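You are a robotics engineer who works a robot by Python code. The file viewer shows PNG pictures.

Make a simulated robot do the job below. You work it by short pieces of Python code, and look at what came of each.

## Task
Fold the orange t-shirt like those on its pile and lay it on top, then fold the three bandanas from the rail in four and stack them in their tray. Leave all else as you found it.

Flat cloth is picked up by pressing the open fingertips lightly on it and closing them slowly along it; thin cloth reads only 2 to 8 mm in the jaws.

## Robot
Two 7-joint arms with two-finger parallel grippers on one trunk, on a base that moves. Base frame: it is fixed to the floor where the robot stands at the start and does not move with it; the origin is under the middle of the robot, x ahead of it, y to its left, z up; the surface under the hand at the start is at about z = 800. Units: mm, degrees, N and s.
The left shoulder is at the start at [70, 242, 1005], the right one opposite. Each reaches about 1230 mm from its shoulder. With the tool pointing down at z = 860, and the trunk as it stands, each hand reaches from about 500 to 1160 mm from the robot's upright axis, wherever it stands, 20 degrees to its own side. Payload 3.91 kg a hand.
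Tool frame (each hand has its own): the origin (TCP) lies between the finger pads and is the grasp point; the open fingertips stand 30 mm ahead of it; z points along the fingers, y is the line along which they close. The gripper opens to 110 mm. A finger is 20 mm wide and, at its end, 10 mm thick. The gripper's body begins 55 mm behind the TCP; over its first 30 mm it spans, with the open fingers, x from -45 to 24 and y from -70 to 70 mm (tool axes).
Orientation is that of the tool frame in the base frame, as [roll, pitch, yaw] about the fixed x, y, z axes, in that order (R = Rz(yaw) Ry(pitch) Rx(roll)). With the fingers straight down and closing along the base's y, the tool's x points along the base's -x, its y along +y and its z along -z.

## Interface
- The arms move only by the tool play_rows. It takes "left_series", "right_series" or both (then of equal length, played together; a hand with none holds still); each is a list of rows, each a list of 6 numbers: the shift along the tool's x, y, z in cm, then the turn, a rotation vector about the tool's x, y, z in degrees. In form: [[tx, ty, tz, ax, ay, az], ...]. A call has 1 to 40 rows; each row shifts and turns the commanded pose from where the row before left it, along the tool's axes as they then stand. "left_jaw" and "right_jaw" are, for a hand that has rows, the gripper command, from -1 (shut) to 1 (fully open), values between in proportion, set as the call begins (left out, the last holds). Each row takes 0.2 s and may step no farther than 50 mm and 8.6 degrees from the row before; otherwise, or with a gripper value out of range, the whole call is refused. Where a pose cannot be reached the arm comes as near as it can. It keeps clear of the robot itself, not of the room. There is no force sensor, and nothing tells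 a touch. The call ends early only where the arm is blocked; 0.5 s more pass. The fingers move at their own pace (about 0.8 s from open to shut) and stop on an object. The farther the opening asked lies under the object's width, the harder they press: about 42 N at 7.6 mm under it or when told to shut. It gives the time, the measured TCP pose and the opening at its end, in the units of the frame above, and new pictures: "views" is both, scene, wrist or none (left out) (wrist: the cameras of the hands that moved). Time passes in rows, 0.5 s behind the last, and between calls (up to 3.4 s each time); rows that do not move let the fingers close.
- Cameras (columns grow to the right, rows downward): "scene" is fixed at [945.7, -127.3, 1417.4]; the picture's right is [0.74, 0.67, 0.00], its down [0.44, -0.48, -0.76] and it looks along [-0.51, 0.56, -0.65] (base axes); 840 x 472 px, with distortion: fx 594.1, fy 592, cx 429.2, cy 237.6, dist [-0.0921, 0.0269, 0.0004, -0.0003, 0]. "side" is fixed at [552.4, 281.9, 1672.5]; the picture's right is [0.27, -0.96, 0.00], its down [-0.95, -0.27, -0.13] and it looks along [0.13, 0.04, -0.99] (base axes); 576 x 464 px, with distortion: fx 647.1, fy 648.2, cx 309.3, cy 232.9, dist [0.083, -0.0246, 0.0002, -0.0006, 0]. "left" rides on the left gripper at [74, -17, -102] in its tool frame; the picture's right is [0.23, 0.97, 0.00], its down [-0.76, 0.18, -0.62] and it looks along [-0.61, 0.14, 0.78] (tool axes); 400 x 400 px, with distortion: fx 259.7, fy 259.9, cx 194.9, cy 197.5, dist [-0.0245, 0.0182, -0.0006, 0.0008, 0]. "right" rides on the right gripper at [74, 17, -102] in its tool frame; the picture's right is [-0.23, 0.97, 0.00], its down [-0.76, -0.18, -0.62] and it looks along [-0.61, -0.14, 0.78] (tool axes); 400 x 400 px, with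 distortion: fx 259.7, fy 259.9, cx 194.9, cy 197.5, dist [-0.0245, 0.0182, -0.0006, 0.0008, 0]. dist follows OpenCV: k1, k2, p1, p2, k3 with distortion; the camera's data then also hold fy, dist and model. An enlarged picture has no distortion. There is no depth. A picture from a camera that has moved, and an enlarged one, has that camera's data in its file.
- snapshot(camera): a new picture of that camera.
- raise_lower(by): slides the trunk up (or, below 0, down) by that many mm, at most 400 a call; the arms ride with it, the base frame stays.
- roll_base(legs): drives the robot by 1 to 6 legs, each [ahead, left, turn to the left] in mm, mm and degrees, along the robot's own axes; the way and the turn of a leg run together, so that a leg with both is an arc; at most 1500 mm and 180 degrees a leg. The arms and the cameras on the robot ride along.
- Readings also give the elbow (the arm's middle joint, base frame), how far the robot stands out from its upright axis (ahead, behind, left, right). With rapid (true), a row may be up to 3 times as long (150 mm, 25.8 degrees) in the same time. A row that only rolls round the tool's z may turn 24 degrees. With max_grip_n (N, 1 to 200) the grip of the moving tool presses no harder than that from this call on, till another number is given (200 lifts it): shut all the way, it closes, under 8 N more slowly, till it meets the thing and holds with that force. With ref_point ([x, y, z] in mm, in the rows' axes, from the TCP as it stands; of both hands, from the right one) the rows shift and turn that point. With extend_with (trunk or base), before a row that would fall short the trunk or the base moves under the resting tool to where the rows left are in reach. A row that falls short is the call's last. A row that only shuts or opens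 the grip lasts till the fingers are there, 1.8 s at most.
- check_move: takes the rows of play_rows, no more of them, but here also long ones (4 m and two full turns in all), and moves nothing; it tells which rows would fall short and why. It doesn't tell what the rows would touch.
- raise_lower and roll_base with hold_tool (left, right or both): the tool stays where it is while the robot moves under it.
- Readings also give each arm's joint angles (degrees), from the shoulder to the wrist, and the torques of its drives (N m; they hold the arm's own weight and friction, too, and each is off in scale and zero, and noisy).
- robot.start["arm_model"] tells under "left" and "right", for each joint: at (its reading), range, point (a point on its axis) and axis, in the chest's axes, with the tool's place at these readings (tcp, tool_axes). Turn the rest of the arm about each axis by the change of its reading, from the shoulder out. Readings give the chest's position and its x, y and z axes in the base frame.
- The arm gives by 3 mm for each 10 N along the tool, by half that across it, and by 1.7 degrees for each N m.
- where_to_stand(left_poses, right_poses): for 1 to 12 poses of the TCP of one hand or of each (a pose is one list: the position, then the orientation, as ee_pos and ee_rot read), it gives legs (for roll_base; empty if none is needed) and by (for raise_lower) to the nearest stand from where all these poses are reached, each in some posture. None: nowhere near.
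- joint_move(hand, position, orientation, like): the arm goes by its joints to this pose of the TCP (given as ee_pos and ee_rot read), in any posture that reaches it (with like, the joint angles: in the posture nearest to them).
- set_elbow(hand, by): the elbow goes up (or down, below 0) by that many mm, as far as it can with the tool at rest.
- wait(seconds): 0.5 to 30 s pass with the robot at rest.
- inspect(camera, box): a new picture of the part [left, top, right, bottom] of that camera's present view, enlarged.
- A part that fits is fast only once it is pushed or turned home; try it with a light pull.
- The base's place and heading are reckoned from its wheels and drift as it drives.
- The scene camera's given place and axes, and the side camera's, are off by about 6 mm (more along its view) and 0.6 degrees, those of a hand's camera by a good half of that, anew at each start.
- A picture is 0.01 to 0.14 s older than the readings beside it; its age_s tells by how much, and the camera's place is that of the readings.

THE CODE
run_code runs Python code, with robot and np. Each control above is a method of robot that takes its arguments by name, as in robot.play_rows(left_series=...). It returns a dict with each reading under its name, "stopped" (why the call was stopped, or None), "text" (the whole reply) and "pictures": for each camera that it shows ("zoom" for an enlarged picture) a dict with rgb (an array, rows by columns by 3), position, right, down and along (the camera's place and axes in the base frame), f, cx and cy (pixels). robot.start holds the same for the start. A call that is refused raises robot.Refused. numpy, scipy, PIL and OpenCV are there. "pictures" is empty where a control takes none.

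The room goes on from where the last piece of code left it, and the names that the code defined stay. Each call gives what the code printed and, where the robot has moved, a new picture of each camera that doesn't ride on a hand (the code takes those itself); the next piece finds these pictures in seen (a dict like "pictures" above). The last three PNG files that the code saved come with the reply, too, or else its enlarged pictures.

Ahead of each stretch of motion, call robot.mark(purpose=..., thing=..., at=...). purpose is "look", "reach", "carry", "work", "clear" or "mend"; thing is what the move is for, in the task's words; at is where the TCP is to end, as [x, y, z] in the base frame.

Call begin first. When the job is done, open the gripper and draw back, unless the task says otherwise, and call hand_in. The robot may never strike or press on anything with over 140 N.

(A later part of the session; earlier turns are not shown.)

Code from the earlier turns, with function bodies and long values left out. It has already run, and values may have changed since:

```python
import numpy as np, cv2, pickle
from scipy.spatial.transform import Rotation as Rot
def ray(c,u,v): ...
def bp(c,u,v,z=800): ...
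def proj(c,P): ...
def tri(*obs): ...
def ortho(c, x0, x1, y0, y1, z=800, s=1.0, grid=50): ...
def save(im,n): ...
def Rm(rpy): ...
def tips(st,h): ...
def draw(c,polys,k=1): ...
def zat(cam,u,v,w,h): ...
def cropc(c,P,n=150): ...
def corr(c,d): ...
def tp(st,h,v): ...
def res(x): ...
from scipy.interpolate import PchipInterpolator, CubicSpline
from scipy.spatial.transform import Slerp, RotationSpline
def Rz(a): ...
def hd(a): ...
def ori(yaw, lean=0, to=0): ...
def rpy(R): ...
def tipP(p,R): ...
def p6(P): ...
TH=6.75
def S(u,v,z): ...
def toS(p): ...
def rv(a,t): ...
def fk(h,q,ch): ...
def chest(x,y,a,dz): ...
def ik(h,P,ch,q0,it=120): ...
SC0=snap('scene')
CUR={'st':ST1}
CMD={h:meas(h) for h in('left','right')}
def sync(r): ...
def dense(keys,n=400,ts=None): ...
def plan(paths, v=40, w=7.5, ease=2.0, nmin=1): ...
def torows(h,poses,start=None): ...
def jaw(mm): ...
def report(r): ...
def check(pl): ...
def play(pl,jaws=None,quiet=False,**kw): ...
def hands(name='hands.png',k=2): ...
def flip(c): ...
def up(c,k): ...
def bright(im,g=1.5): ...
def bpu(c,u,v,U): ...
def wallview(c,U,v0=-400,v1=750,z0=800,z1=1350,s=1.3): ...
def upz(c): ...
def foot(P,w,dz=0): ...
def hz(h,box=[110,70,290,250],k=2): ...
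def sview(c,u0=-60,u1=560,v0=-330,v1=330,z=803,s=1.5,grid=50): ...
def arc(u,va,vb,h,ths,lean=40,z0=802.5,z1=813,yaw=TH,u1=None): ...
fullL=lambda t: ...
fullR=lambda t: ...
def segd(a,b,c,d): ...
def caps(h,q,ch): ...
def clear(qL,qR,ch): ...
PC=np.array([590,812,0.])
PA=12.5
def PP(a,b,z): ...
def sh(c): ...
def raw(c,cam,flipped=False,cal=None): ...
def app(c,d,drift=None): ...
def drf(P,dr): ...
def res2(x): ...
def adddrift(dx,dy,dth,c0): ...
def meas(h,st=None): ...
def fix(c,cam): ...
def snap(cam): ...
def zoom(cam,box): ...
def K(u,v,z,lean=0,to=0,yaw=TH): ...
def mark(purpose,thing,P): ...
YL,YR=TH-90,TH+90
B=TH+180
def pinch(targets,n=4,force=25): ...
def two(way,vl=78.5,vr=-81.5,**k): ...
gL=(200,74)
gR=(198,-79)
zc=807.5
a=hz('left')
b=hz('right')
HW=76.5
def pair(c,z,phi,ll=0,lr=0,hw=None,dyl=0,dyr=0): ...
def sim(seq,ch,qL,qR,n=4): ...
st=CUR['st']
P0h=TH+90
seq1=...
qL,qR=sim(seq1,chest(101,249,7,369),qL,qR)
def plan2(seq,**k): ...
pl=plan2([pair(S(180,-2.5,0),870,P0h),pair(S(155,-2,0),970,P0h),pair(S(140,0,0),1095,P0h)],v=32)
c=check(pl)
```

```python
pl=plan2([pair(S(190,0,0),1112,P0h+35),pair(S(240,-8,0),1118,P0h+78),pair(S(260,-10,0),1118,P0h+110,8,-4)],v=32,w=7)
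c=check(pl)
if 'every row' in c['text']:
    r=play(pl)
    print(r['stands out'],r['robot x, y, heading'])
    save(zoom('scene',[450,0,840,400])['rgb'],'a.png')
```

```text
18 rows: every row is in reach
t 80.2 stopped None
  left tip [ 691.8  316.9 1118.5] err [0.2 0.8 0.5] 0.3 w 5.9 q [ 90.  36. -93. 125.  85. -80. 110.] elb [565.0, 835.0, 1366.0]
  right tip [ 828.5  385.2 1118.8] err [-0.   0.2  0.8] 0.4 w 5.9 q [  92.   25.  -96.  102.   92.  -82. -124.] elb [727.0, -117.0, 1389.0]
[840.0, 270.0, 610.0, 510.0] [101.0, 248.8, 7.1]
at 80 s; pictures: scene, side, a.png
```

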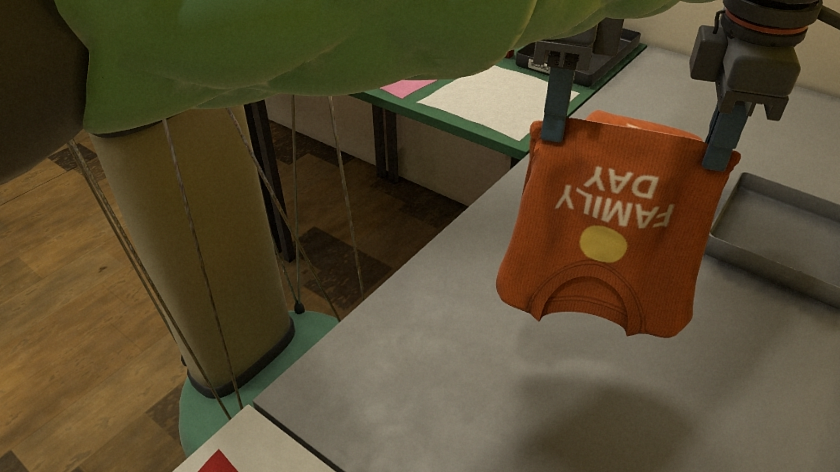

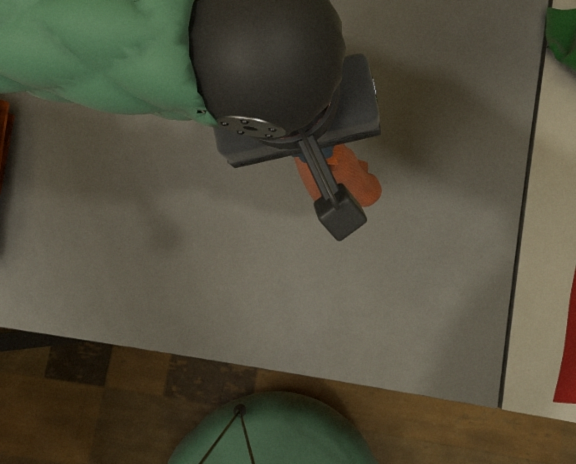

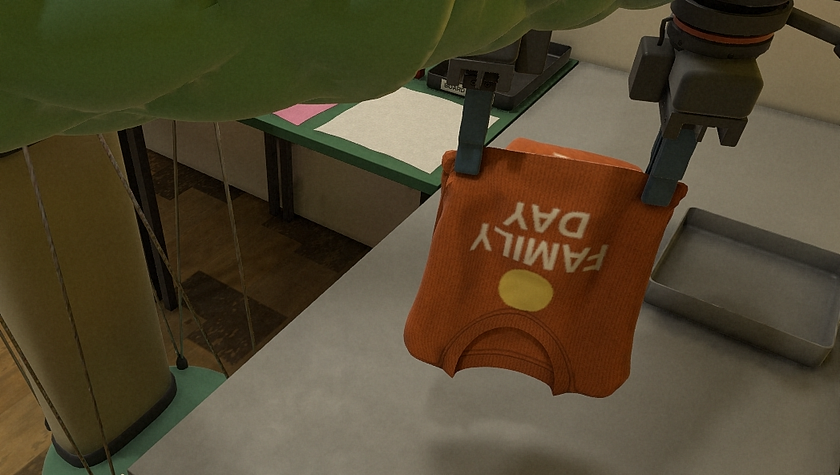

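```python
mark('carry','orange t-shirt',PP(-100,-76,890))
r=robot.roll_base(legs=[[0,0,50]]);sync(r);report(r);print(r['robot x, y, heading'])
hands('c.png')
```

```text
t 83.2 stopped None
  left tip [ 416.4  751.8 1118.4] err [0. 0. 0.] 0.0 w 5.9 q [ 90.  36. -93. 125.  85. -80. 110.] elb [-67.0, 976.0, 1366.0]
  right tip [ 448.6  900.8 1118.8] err [0. 0. 0.] 0.0 w 5.9 q [  92.   25.  -96.  102.   92.  -82. -124.] elb [777.0, 507.0, 1388.0]
[99.1, 245.9, 58.4]
at 84 s; pictures: scene, side, c.png
```

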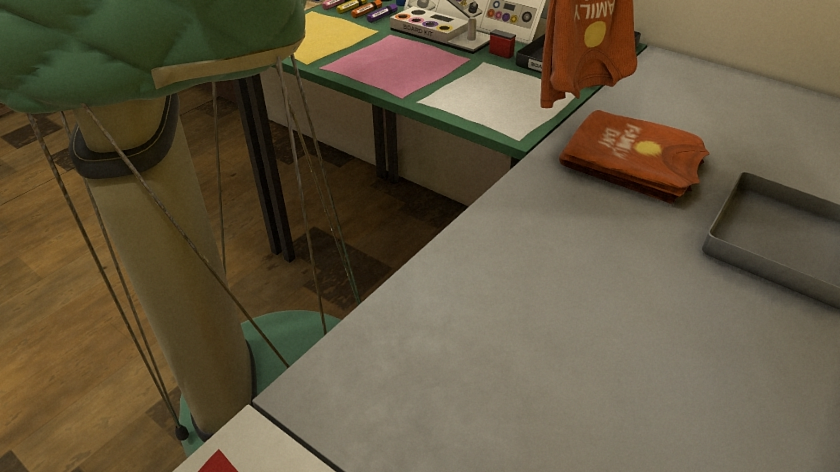

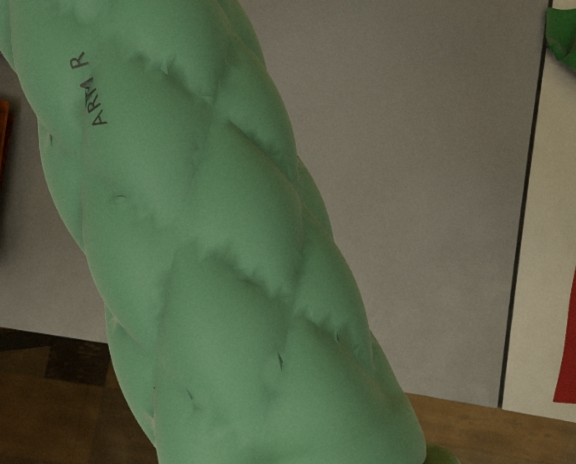

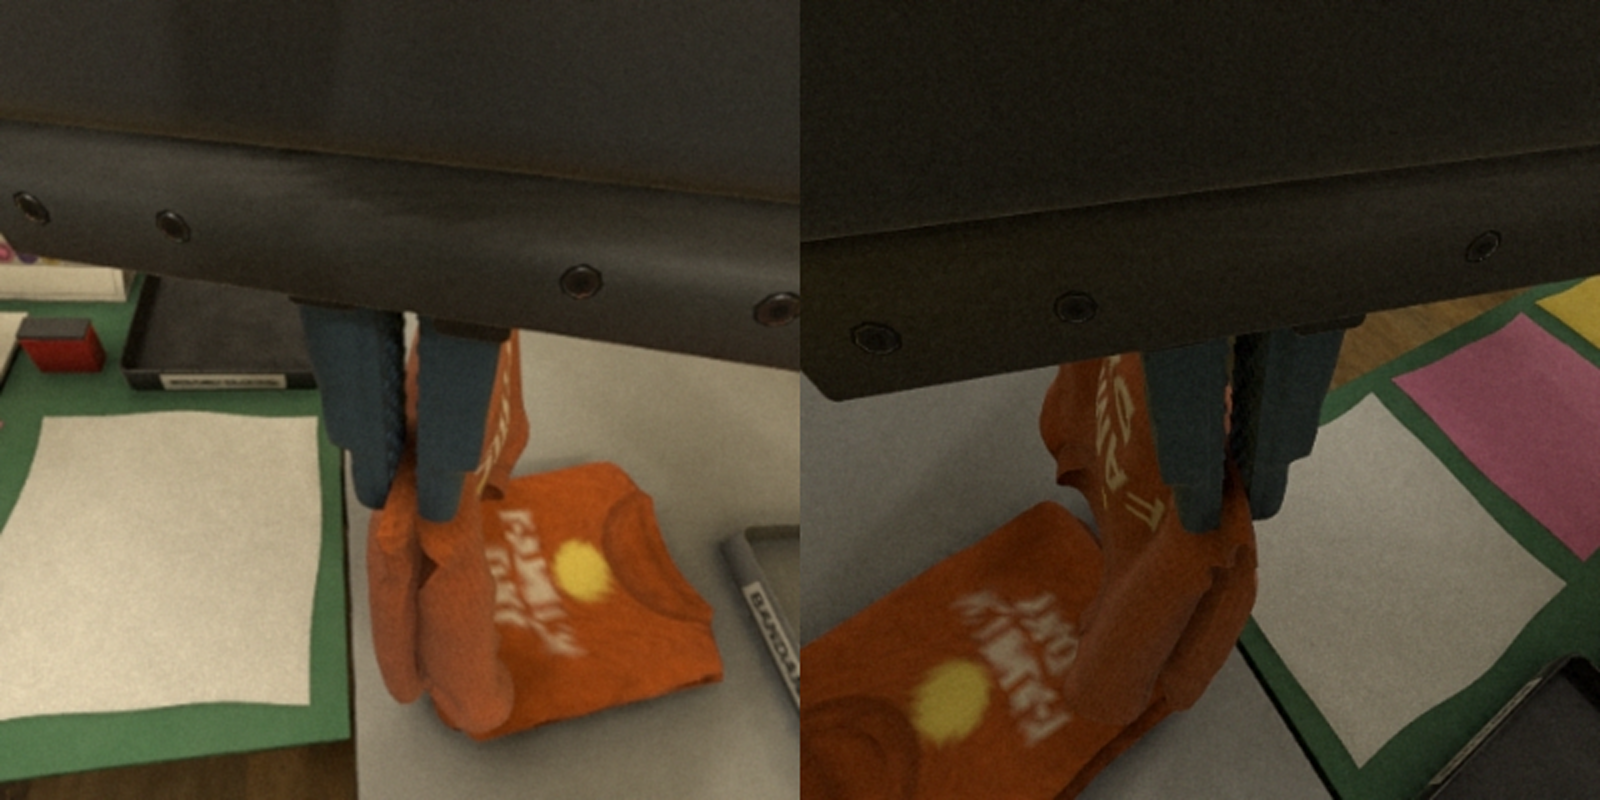

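```python
l=up(flip(snap('left')),2);rr=up(flip(snap('right')),2)
zc_=zoom('scene',[410,45,600,152]);save(zc_['rgb'],'a.png')
print('scene',[bp(SC0,u,v,801).round(1) for u,v in[(418,103),(484,62.5),(579.5,93),(519.5,139.5)]])
print('left',[bp(l,u,v,801).round(1) for u,v in[(43,418),(318,418),(309,703)]])
print('right',[bp(rr,u,v,801).round(1) for u,v in[(574,393),(767,583),(557,768)]])
print('sun',bp(l,583,570,839),bp(rr,152,700,839),bp(SC0,648,148,839), tri((l,583,570),(rr,152,700)))
save(zoom('scene',[500,0,700,113])['rgb'],'b.png')
```

```text
scene [array([138. , 702.1, 801. ]), array([111.8, 963.4, 801. ]), array([368.1, 987.8, 801. ]), array([388., 731., 801.])]
left [array([100.4, 961.2, 801. ]), array([358.3, 990.3, 801. ]), array([383. , 733.9, 801. ])]
right [array([120.9, 704.3, 801. ]), array([ 93.5, 961.8, 801. ]), array([353.3, 992. , 801. ])]
sun [598.9 834.8 839. ] [595.4 838.4 839. ] [612.1 820.1 839. ] (array([598.4, 836.5, 835.4]), [2.1, 2.1])
at 85 s; pictures: a.png, b.png
```

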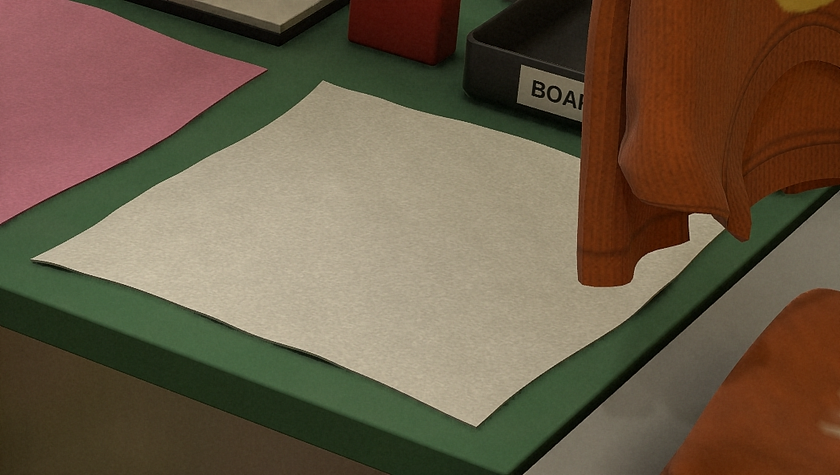

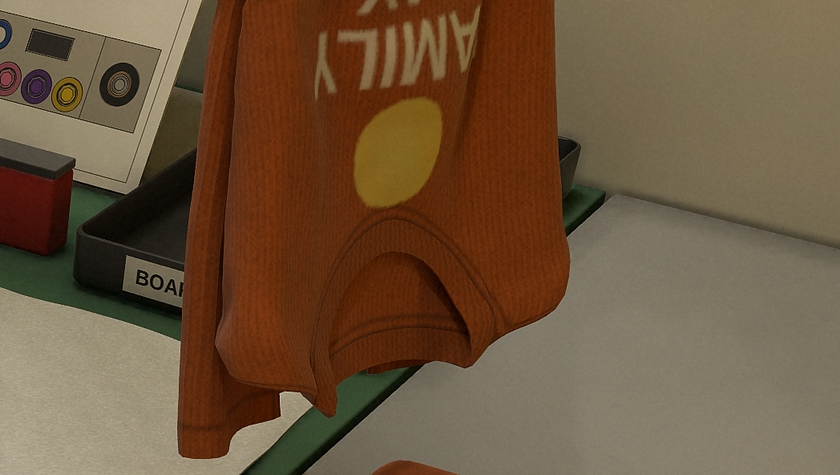

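```python
adddrift(0.5,-1,-1.12,(100,246))
l=up(flip(snap('left')),2);rr=up(flip(snap('right')),2);zb=zoom('scene',[500,0,700,113])
print('hem near',tri((l,405,700),(zb,205,455)),'shoulder near',tri((l,480,733),(zb,240,378)),'far shoulder',tri((rr,305,720),(zb,555,305)),'HPS near',tri((rr,262,480),(zb,333,412)),'HPS far',tri((l,490,492),(zb,470,366)))
print({h:(CMD[h][0]+30*CMD[h][1][:,2]).round(1) for h in CMD})
```

```text
hem near (array([452. , 718.4, 899.6]), [0.4, 0.4]) shoulder near (array([479.5, 696.1, 956.1]), [3.5, 3.5]) far shoulder (array([518.2, 900.9, 931.8]), [3.0, 3.0]) HPS near (array([494.4, 747.7, 925.7]), [1.2, 1.2]) HPS far (array([510.8, 849.6, 916.7]), [1.7, 1.7])
{'left': array([ 426.7,  744.5, 1118.4]), 'right': array([ 461.8,  892.9, 1118.8])}
at 85 s; pictures: 230_zoom.png
```

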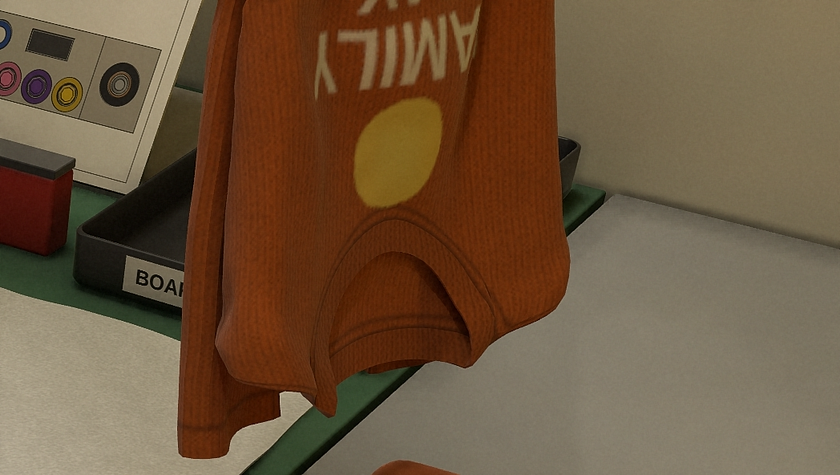

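```python
PH=PA+270
go=[pair(PP(-20,10,0),1112,268,18,-2,dyr=-3),pair(PP(90,2,0),1100,279,26,0,dyr=-8),pair(PP(122,0,0),1078,PH,28,0,dyr=-10)]
lay=[pair(PP(112,0,0),1057,PH,29,0,dyr=-9),pair(PP(78,0,0),1028,PH,31,3,dyr=-6),pair(PP(3,0,0),958,PH,35,12),pair(PP(-58,0,0),900,PH,39,22),pair(PP(-104,0,0),856,PH,40,30)]
c=check(plan2(go+lay,v=30))
st=CUR['st'];sim(go+lay,chest(100,246,57.3,369),st['left_joint angles'],st['right_joint angles'])
```

```text
Traceback (most recent call last):
  File "code50", line 5, in <module>
    c=check(plan2(go+lay,v=30))
            ~~~~~^^^^^^^^^^^^^
  File "code45", line 2, in plan2
    def plan2(seq,**k): return plan({'left':[a for a,b in seq],'right':[b for a,b in seq]},**k)
                               ~~~~^^^^^^^^^^^^^^^^^^^^^^^^^^^^^^^^^^^^^^^^^^^^^^^^^^^^^^^^^^^^
  File "code12", line 24, in plan
    D={h:dense(k,800,ts) for h,k in K.items()}
         ~~~~~^^^^^^^^^^
  File "code12", line 13, in dense
    Rr=Slerp(ts,Rot.from_matrix(np.array([k[1] for k in keys])))(t)
ValueError: Interpolation times must be within the range [0.0, 0.9999999999999998], both inclusive.
at 85 s; pictures: none, as the robot has not moved
```

```python
def dense(keys,n=400,ts=None):
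    ts=np.linspace(0,1,len(keys)) if ts is None else np.array(ts,float)
    ts[-1]=1.0
    ps=np.array([k[0] for k in keys]); t=np.linspace(0,1,n)
    P=PchipInterpolator(ts,ps)(t) if len(keys)>2 else ps[0]+t[:,None]*(ps[1]-ps[0])
    return P,Slerp(ts,Rot.from_matrix(np.array([k[1] for k in keys])))(t)
c=check(plan2(go+lay,v=30))
st=CUR['st'];_=sim(go+lay,chest(100,246,57.3,369),st['left_joint angles'],st['right_joint angles'])
```

```text
24 rows: every row is in reach
   [ 83.  24. -88. 112.  75. -75. 119.] 0 0 [  47.  962. 1315.] [  90.   30.  -95.   95.   91.  -84. -144.] 0 0 [ 808.  450. 1372.] clear 48
   [ 76.  14. -82.  99.  62. -75. 126.] 0 0 [ 130.  924. 1249.] [  89.   32.  -95.   87.   90.  -85. -159.] 0 0 [ 817.  434. 1364.] clear 31
   [ 70.  11. -77.  94.  55. -77. 125.] 0 0 [ 155.  898. 1199.] [  87.   33.  -94.   84.   88.  -84. -164.] 0 0 [ 818.  431. 1350.] clear 23
   [ 65.  11. -74.  96.  50. -78. 124.] 0 0 [ 142.  886. 1158.] [  86.   32.  -95.   85.   87.  -83. -164.] 0 0 [ 817.  433. 1340.] clear 31
   [ 58.  14. -71. 101.  44. -79. 123.] 0 0 [ 106.  873. 1104.] [  86.   31.  -98.   89.   84.  -81. -161.] 0 0 [ 812.  440. 1336.] clear 41
   [ 44.  19. -65. 110.  33. -77. 119.] 0 0 [  17.  826. 1008.] [  86.   27. -106.   95.   73.  -78. -152.] 0 0 [ 789.  477. 1327.] clear 53
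   [ 30.  22. -58. 115.  24. -73. 112.] 0 0 [-64. 755. 937.] [  84.   20. -112.   98.   62.  -81. -140.] 0 0 [ 751.  521. 1302.] clear 52
   [ 19.  23. -53. 117.  20. -69. 106.] 0 0 [-118.  694.  901.] [  80.   15. -115.   97.   54.  -86. -132.] 0 0 [ 711.  556. 1269.] clear 43
at 85 s; pictures: scene, side
```

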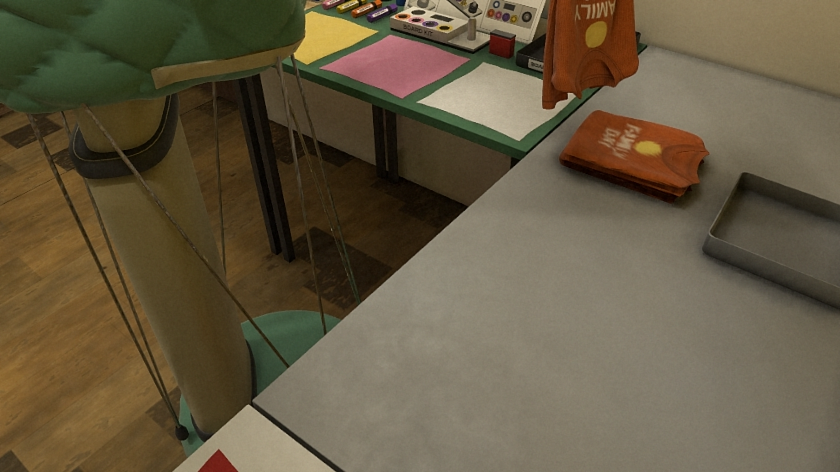

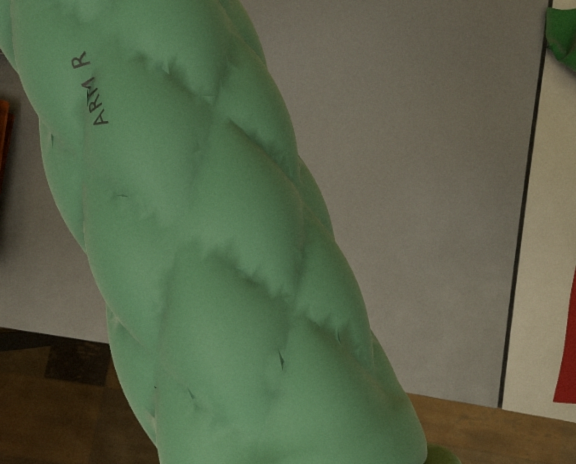

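```python
r=play(plan2(go,v=28,ease=3))
hands('c.png')
save(zoom('scene',[560,40,800,230])['rgb'],'a.png')
```

```text
t 88.7 stopped None
  left tip [ 724.3  763.5 1079. ] err [-1.3 -0.3  1. ] 0.1 w 5.9 q [ 83.  13. -91.  97.  63. -67. 134.] elb [138.0, 931.0, 1305.0]
  right tip [ 691.5  913.1 1078.2] err [-1.  -0.1  0.2] 0.3 w 5.9 q [  91.   33.  -98.   87.   90.  -82. -161.] elb [819.0, 444.0, 1372.0]
at 89 s; pictures: scene, side, c.png, a.png
```

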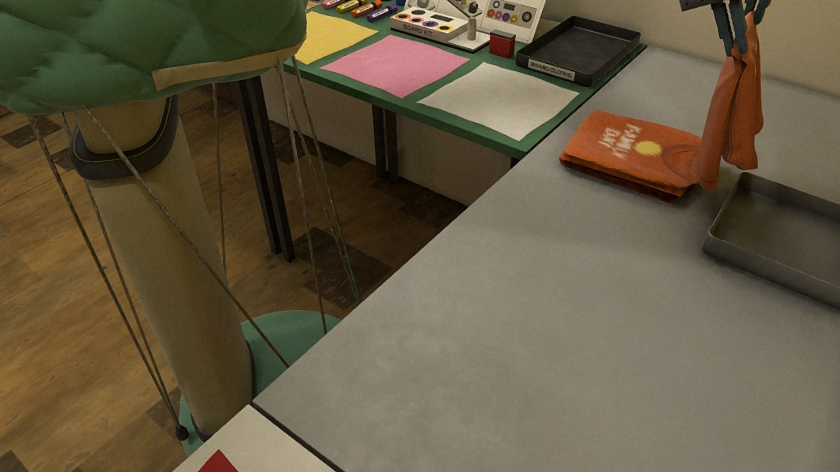

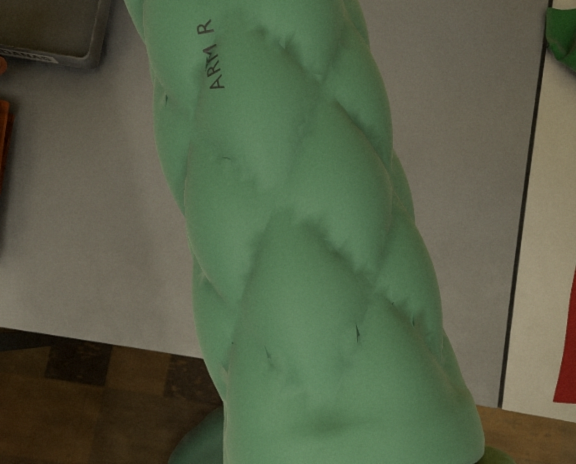

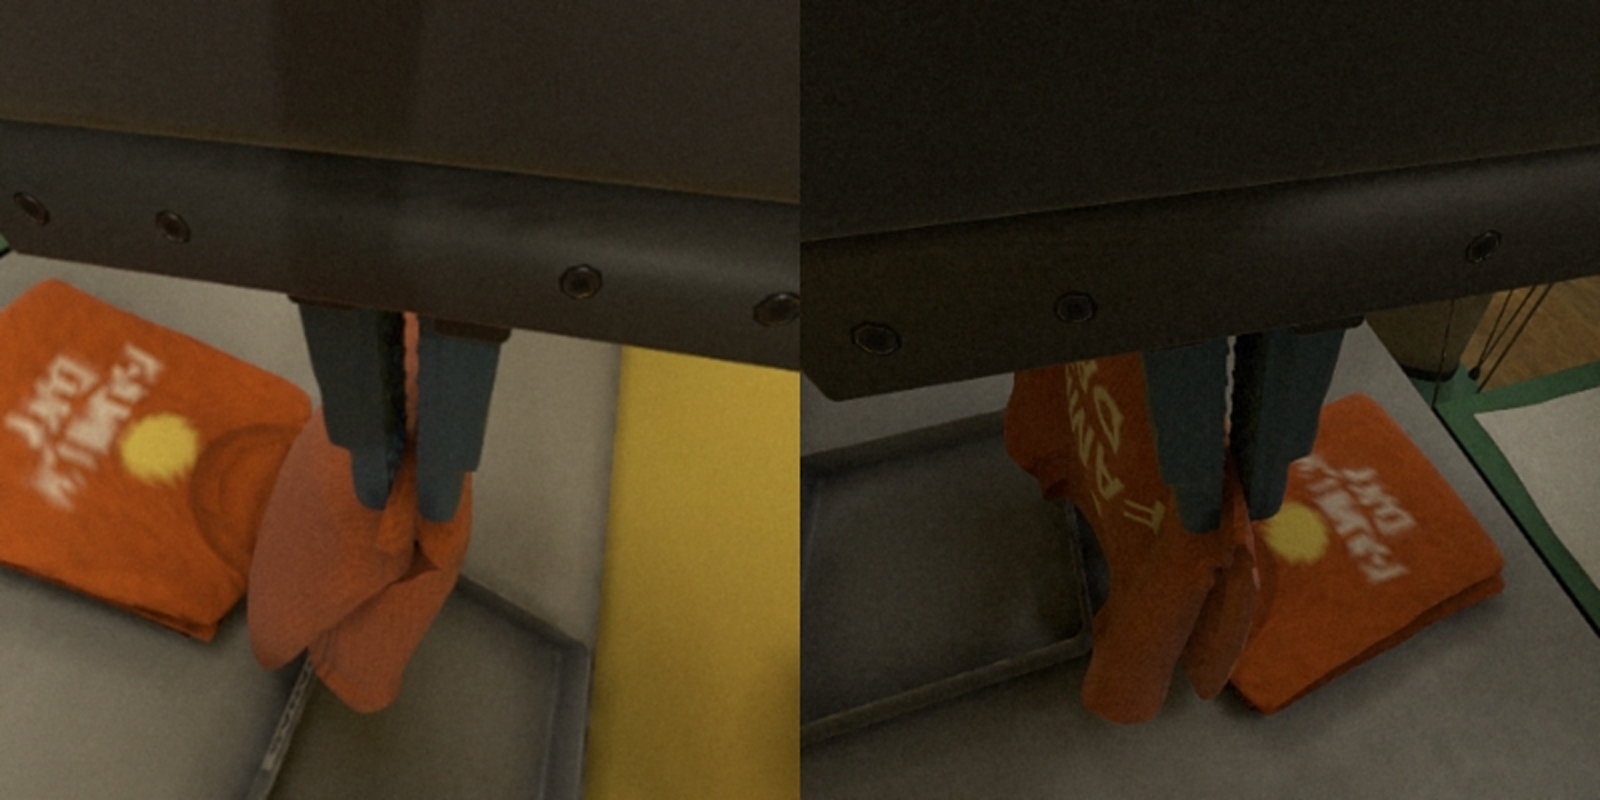

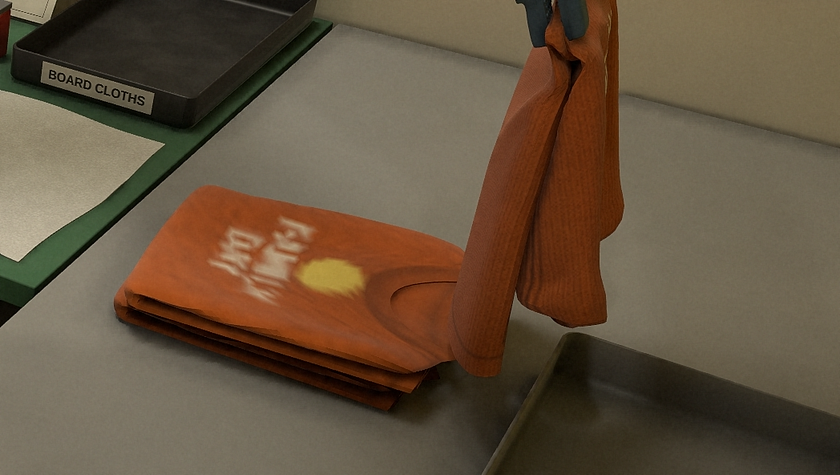

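```python
def toP(p): d=np.array(p)-PC;return np.array([d@hd(PA),d@hd(PA+90),p[2]])
l=up(flip(snap('left')),2);za=zoom('scene',[560,40,800,230])
p,e=tri((l,272,667),(za,485,374));print(toP(p),e);p,e=tri((l,368,712),(za,585,325));print(toP(p),e)
lay1=[pair(PP(110,0,0),1058,PH,29,0,dyr=-9),pair(PP(72,0,0),1036,PH,31,3,dyr=-6),pair(PP(8,0,0),982,PH,35,12)]
r=play(plan2(lay1,v=22))
hands('c.png')
save(zoom('scene',[540,40,780,230])['rgb'],'a.png')
```

```text
[149.  -98.1 856.7] [0.2, 0.2]
[ 191.3 -111.8  919.1] [1.3, 1.3]
t 92.4 stopped None
  left tip [614.2 739.  982.4] err [-0.2 -0.   0.4] 0.1 w 5.9 q [ 74.  24. -96. 112.  43. -62. 145.] elb [35.0, 947.0, 1230.0]
  right tip [580.6 888.5 981.8] err [-0.6  0.1 -0.1] 0.2 w 5.9 q [  88.   28. -105.   98.   74.  -80. -152.] elb [791.0, 486.0, 1343.0]
at 93 s; pictures: scene, side, c.png, a.png
```

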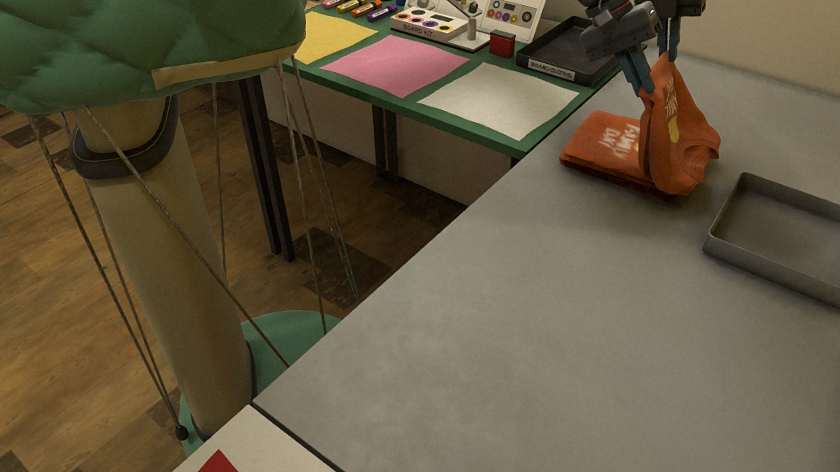

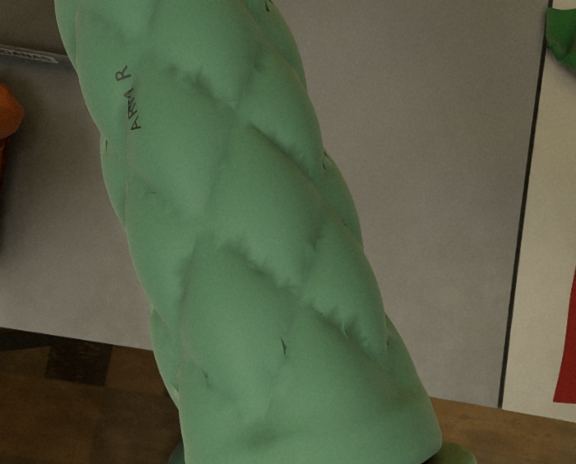

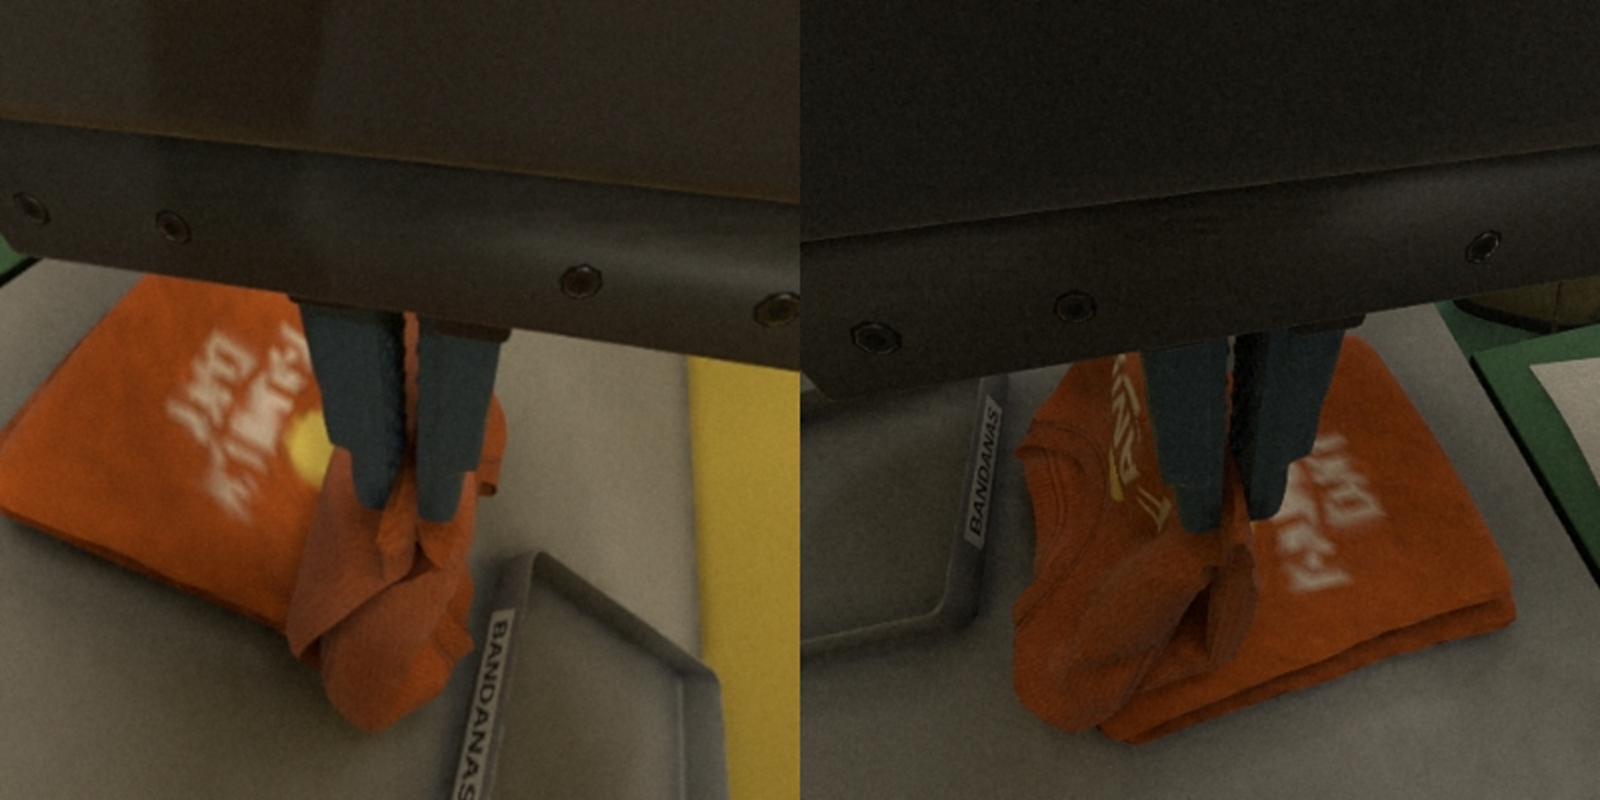

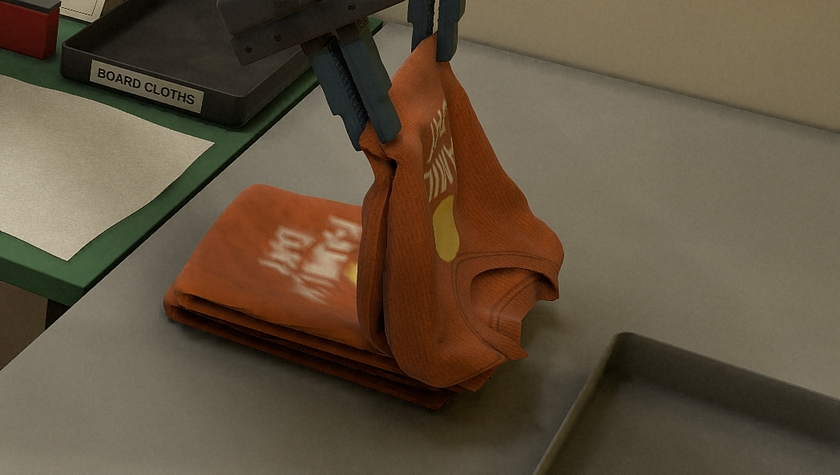

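```python
def pview(c,z=845,s=2.2,a0=-170,a1=190,b0=-160,b1=160,grid=20):
    d=dict(c);Q=Rz(-PA);d['position']=Q@(np.array(c['position'])-PC)
    for k in('right','down','along'): d[k]=Q@np.array(c[k])
    return ortho(d,a0,a1,b0,b1,z,s,grid)
za=zoom('scene',[610,120,750,210]);save(za['rgb'],'a.png')
a=hz('left',[130,0,300,170]);b=hz('right',[180,0,350,170]);save(bright(np.hstack([a['rgb'],b['rgb']]),1.5),'b.png')
save(np.hstack([pview(snap('left'),850),bright(pview(snap('right'),850))]),'c.png')
```

```text
at 93 s; pictures: a.png, b.png, c.png
```

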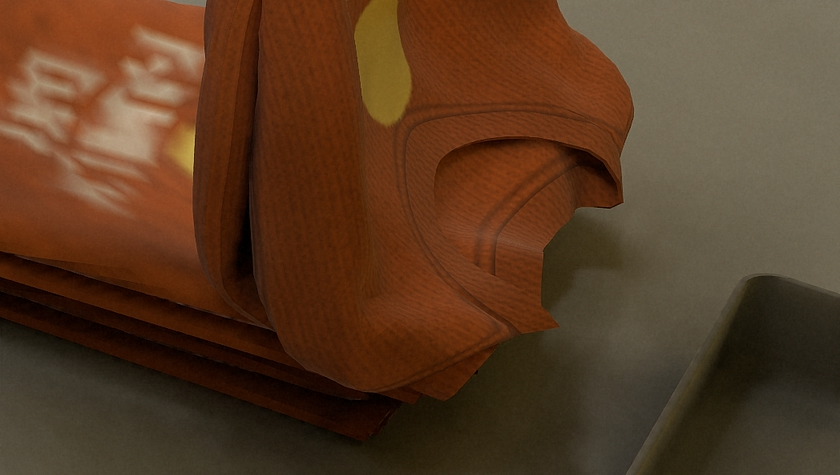

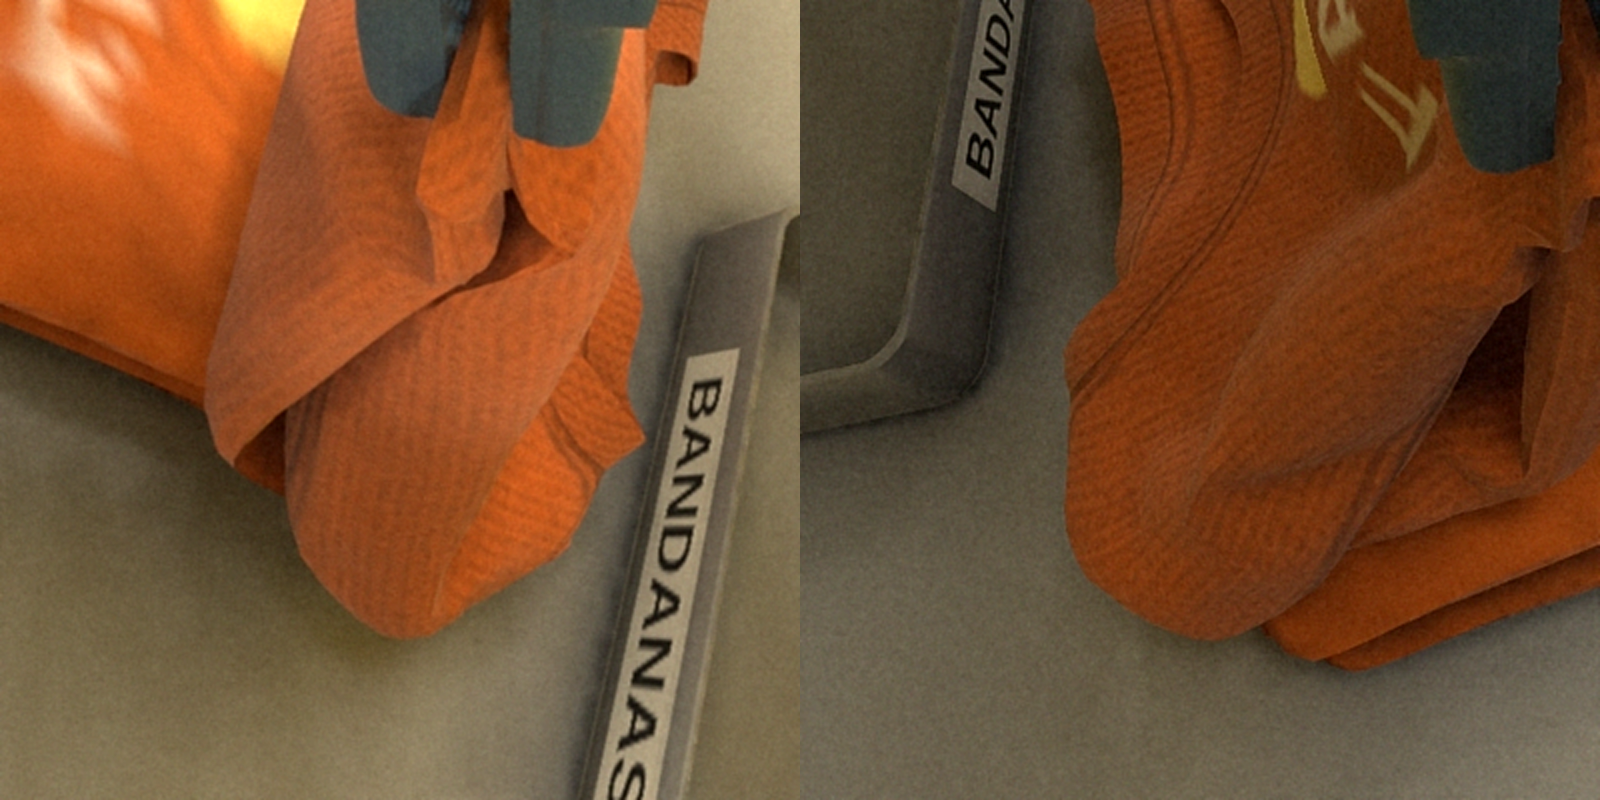

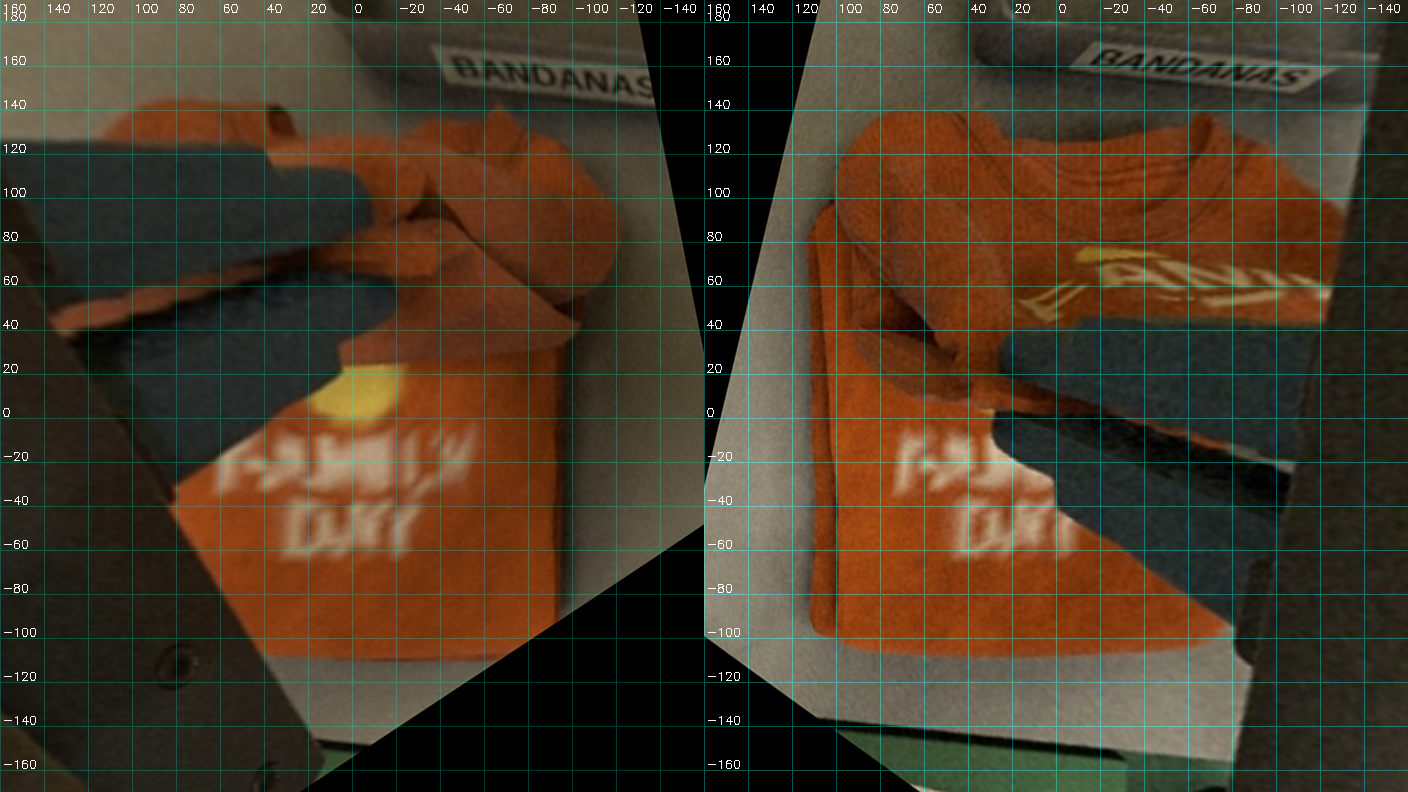

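```python
lay2=[pair(PP(35,10,0),1020,PH,33,8,dyr=-3),pair(PP(58,15,0),1046,PH,32,5,dyr=-5),pair(PP(-4,10,0),980,PH,35,12),pair(PP(-62,7,0),910,PH,39,22),pair(PP(-100,6,0),868,PH,40,30)]
pl=plan2(lay2,v=24);c=check(pl)
if 'every row' in c['text']:
    r=play(pl)
    hands('b.png')
    save(zoom('scene',[530,80,750,220])['rgb'],'a.png')
    save(np.hstack([pview(snap('left'),850),bright(pview(snap('right'),850))]),'c.png')
```

```text
17 rows: every row is in reach
t 97.2 stopped None
  left tip [507.5 722.  868. ] err [-0.1  0.4  0. ] 0.3 w 5.9 q [  62.   33. -100.  119.   22.  -56.  150.] elb [-73.0, 927.0, 1148.0]
  right tip [474.  871.  868.5] err [-0.5  0.1  0.5] 0.1 w 5.9 q [  83.   14. -116.   99.   56.  -86. -130.] elb [706.0, 576.0, 1290.0]
at 97 s; pictures: scene, side, b.png, a.png, c.png
```

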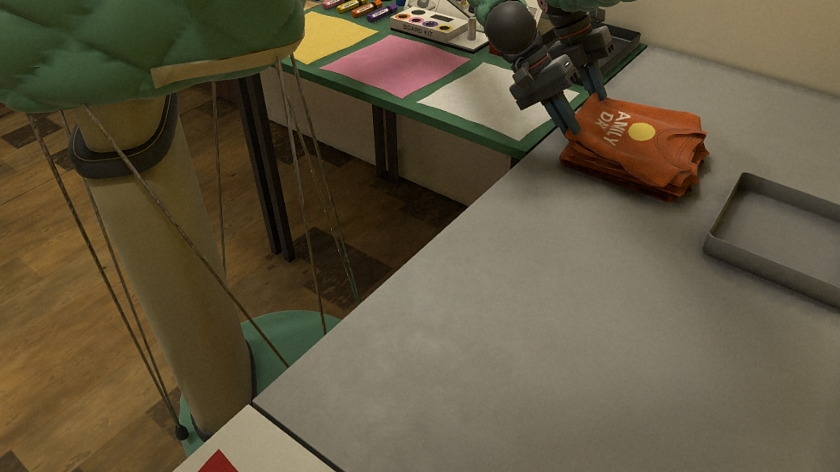

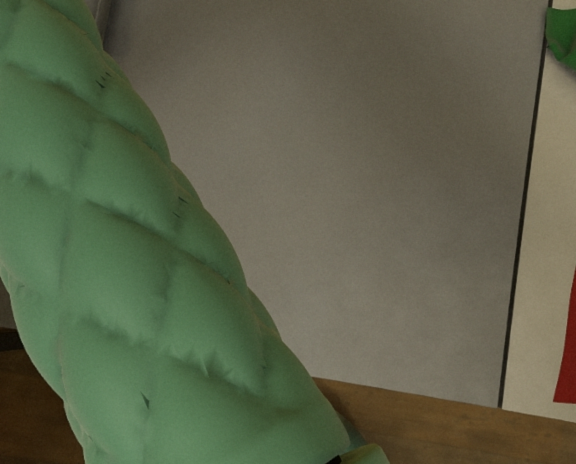

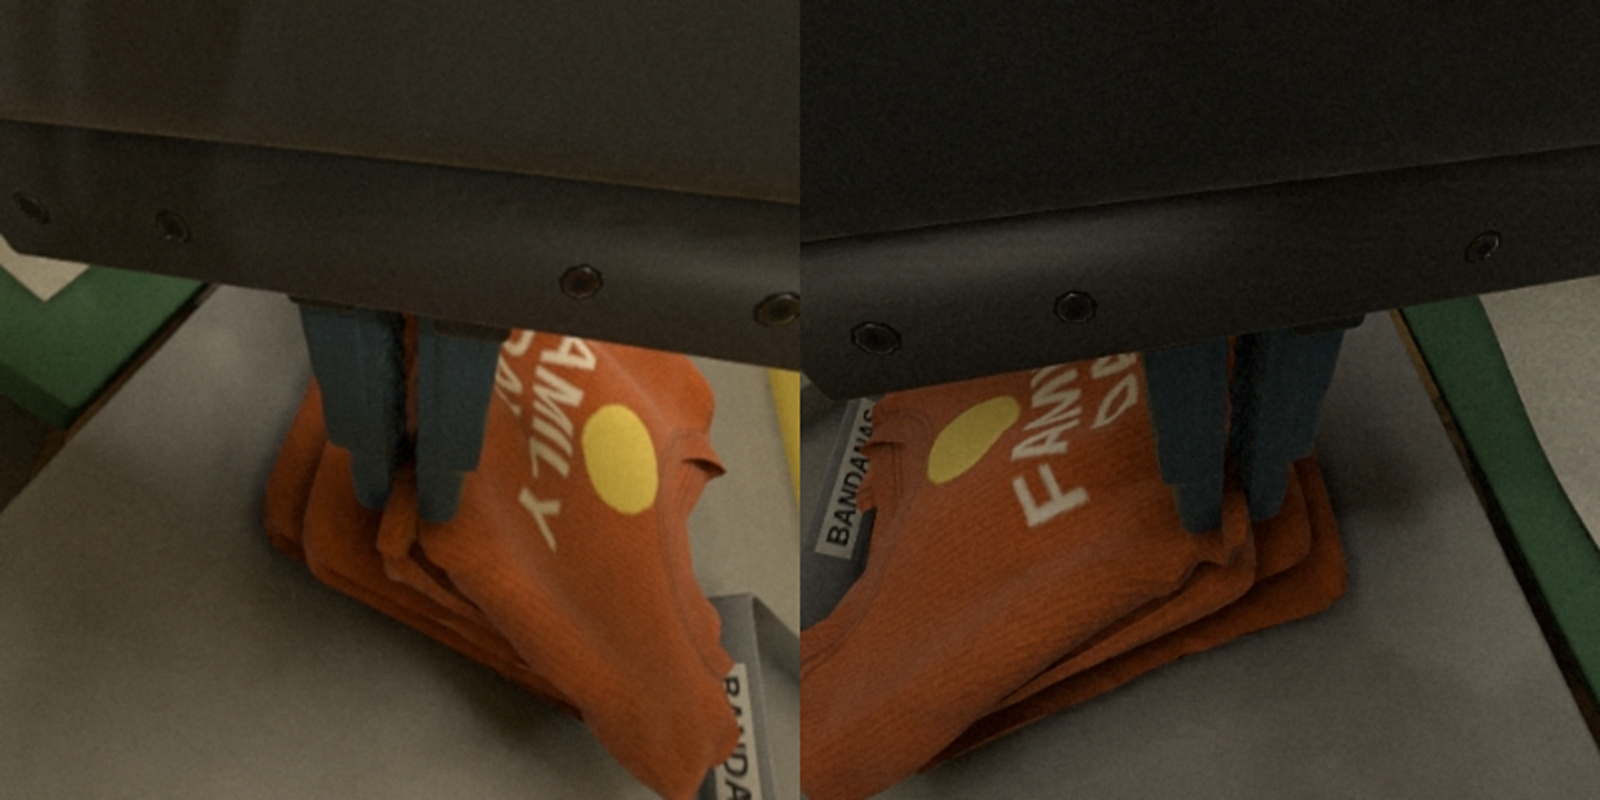

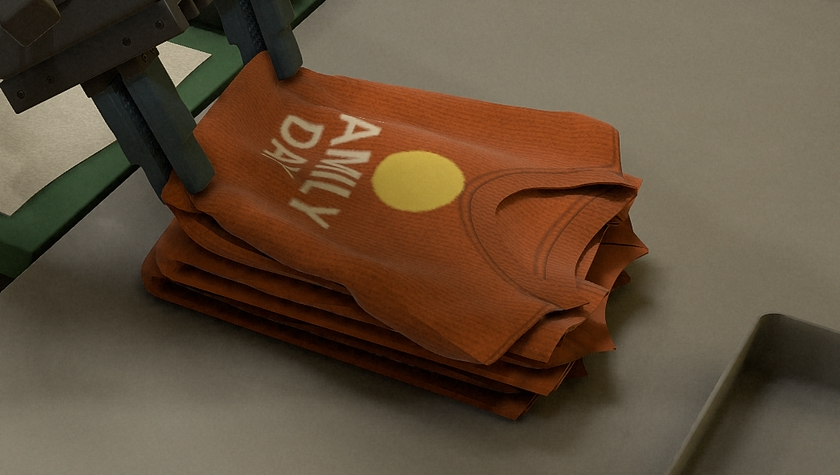

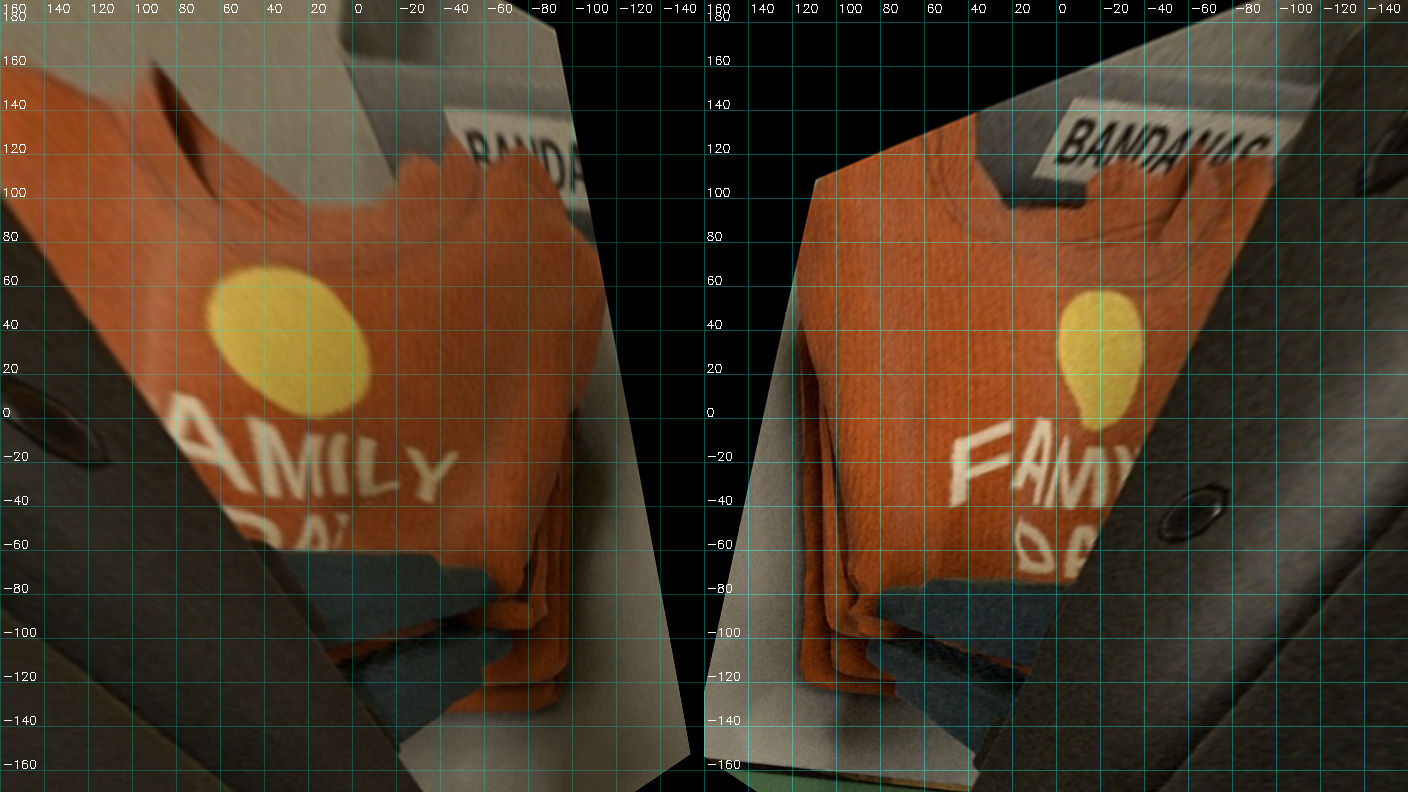

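```python
r=play(plan2([pair(PP(-101,5,0),855,PH,40,32)],v=12,ease=1),quiet=True)
pl=plan2([pair(PP(-101,5,0),861,PH,40,32),pair(PP(-128,5,0),866,PH,40,32),pair(PP(-150,0,0),890,PH,38,28),pair(PP(-140,-10,0),945,PH,32,15)],v=22);c=check(pl)
if 'every row' in c['text']:
    mark('clear','orange t-shirt',pl['left'][-1])
    r=play(pl,{'left':26,'right':26})
    hands('b.png')
    save(zoom('scene',[540,90,730,210])['rgb'],'a.png')
```

```text
8 rows: every row is in reach
t 100.5 stopped None
  left tip [471.5 697.2 945.3] err [-0.7 -0.1  0.2] 0.4 w 25.7 q [  70.   34. -100.  128.   35.  -66.  149.] elb [-68.0, 949.0, 1203.0]
  right tip [437.9 847.1 944.9] err [-1.   0.3 -0.1] 0.3 w 25.7 q [  84.   20. -107.  106.   68.  -84. -135.] elb [744.0, 542.0, 1312.0]
at 100 s; pictures: scene, side, b.png, a.png
```

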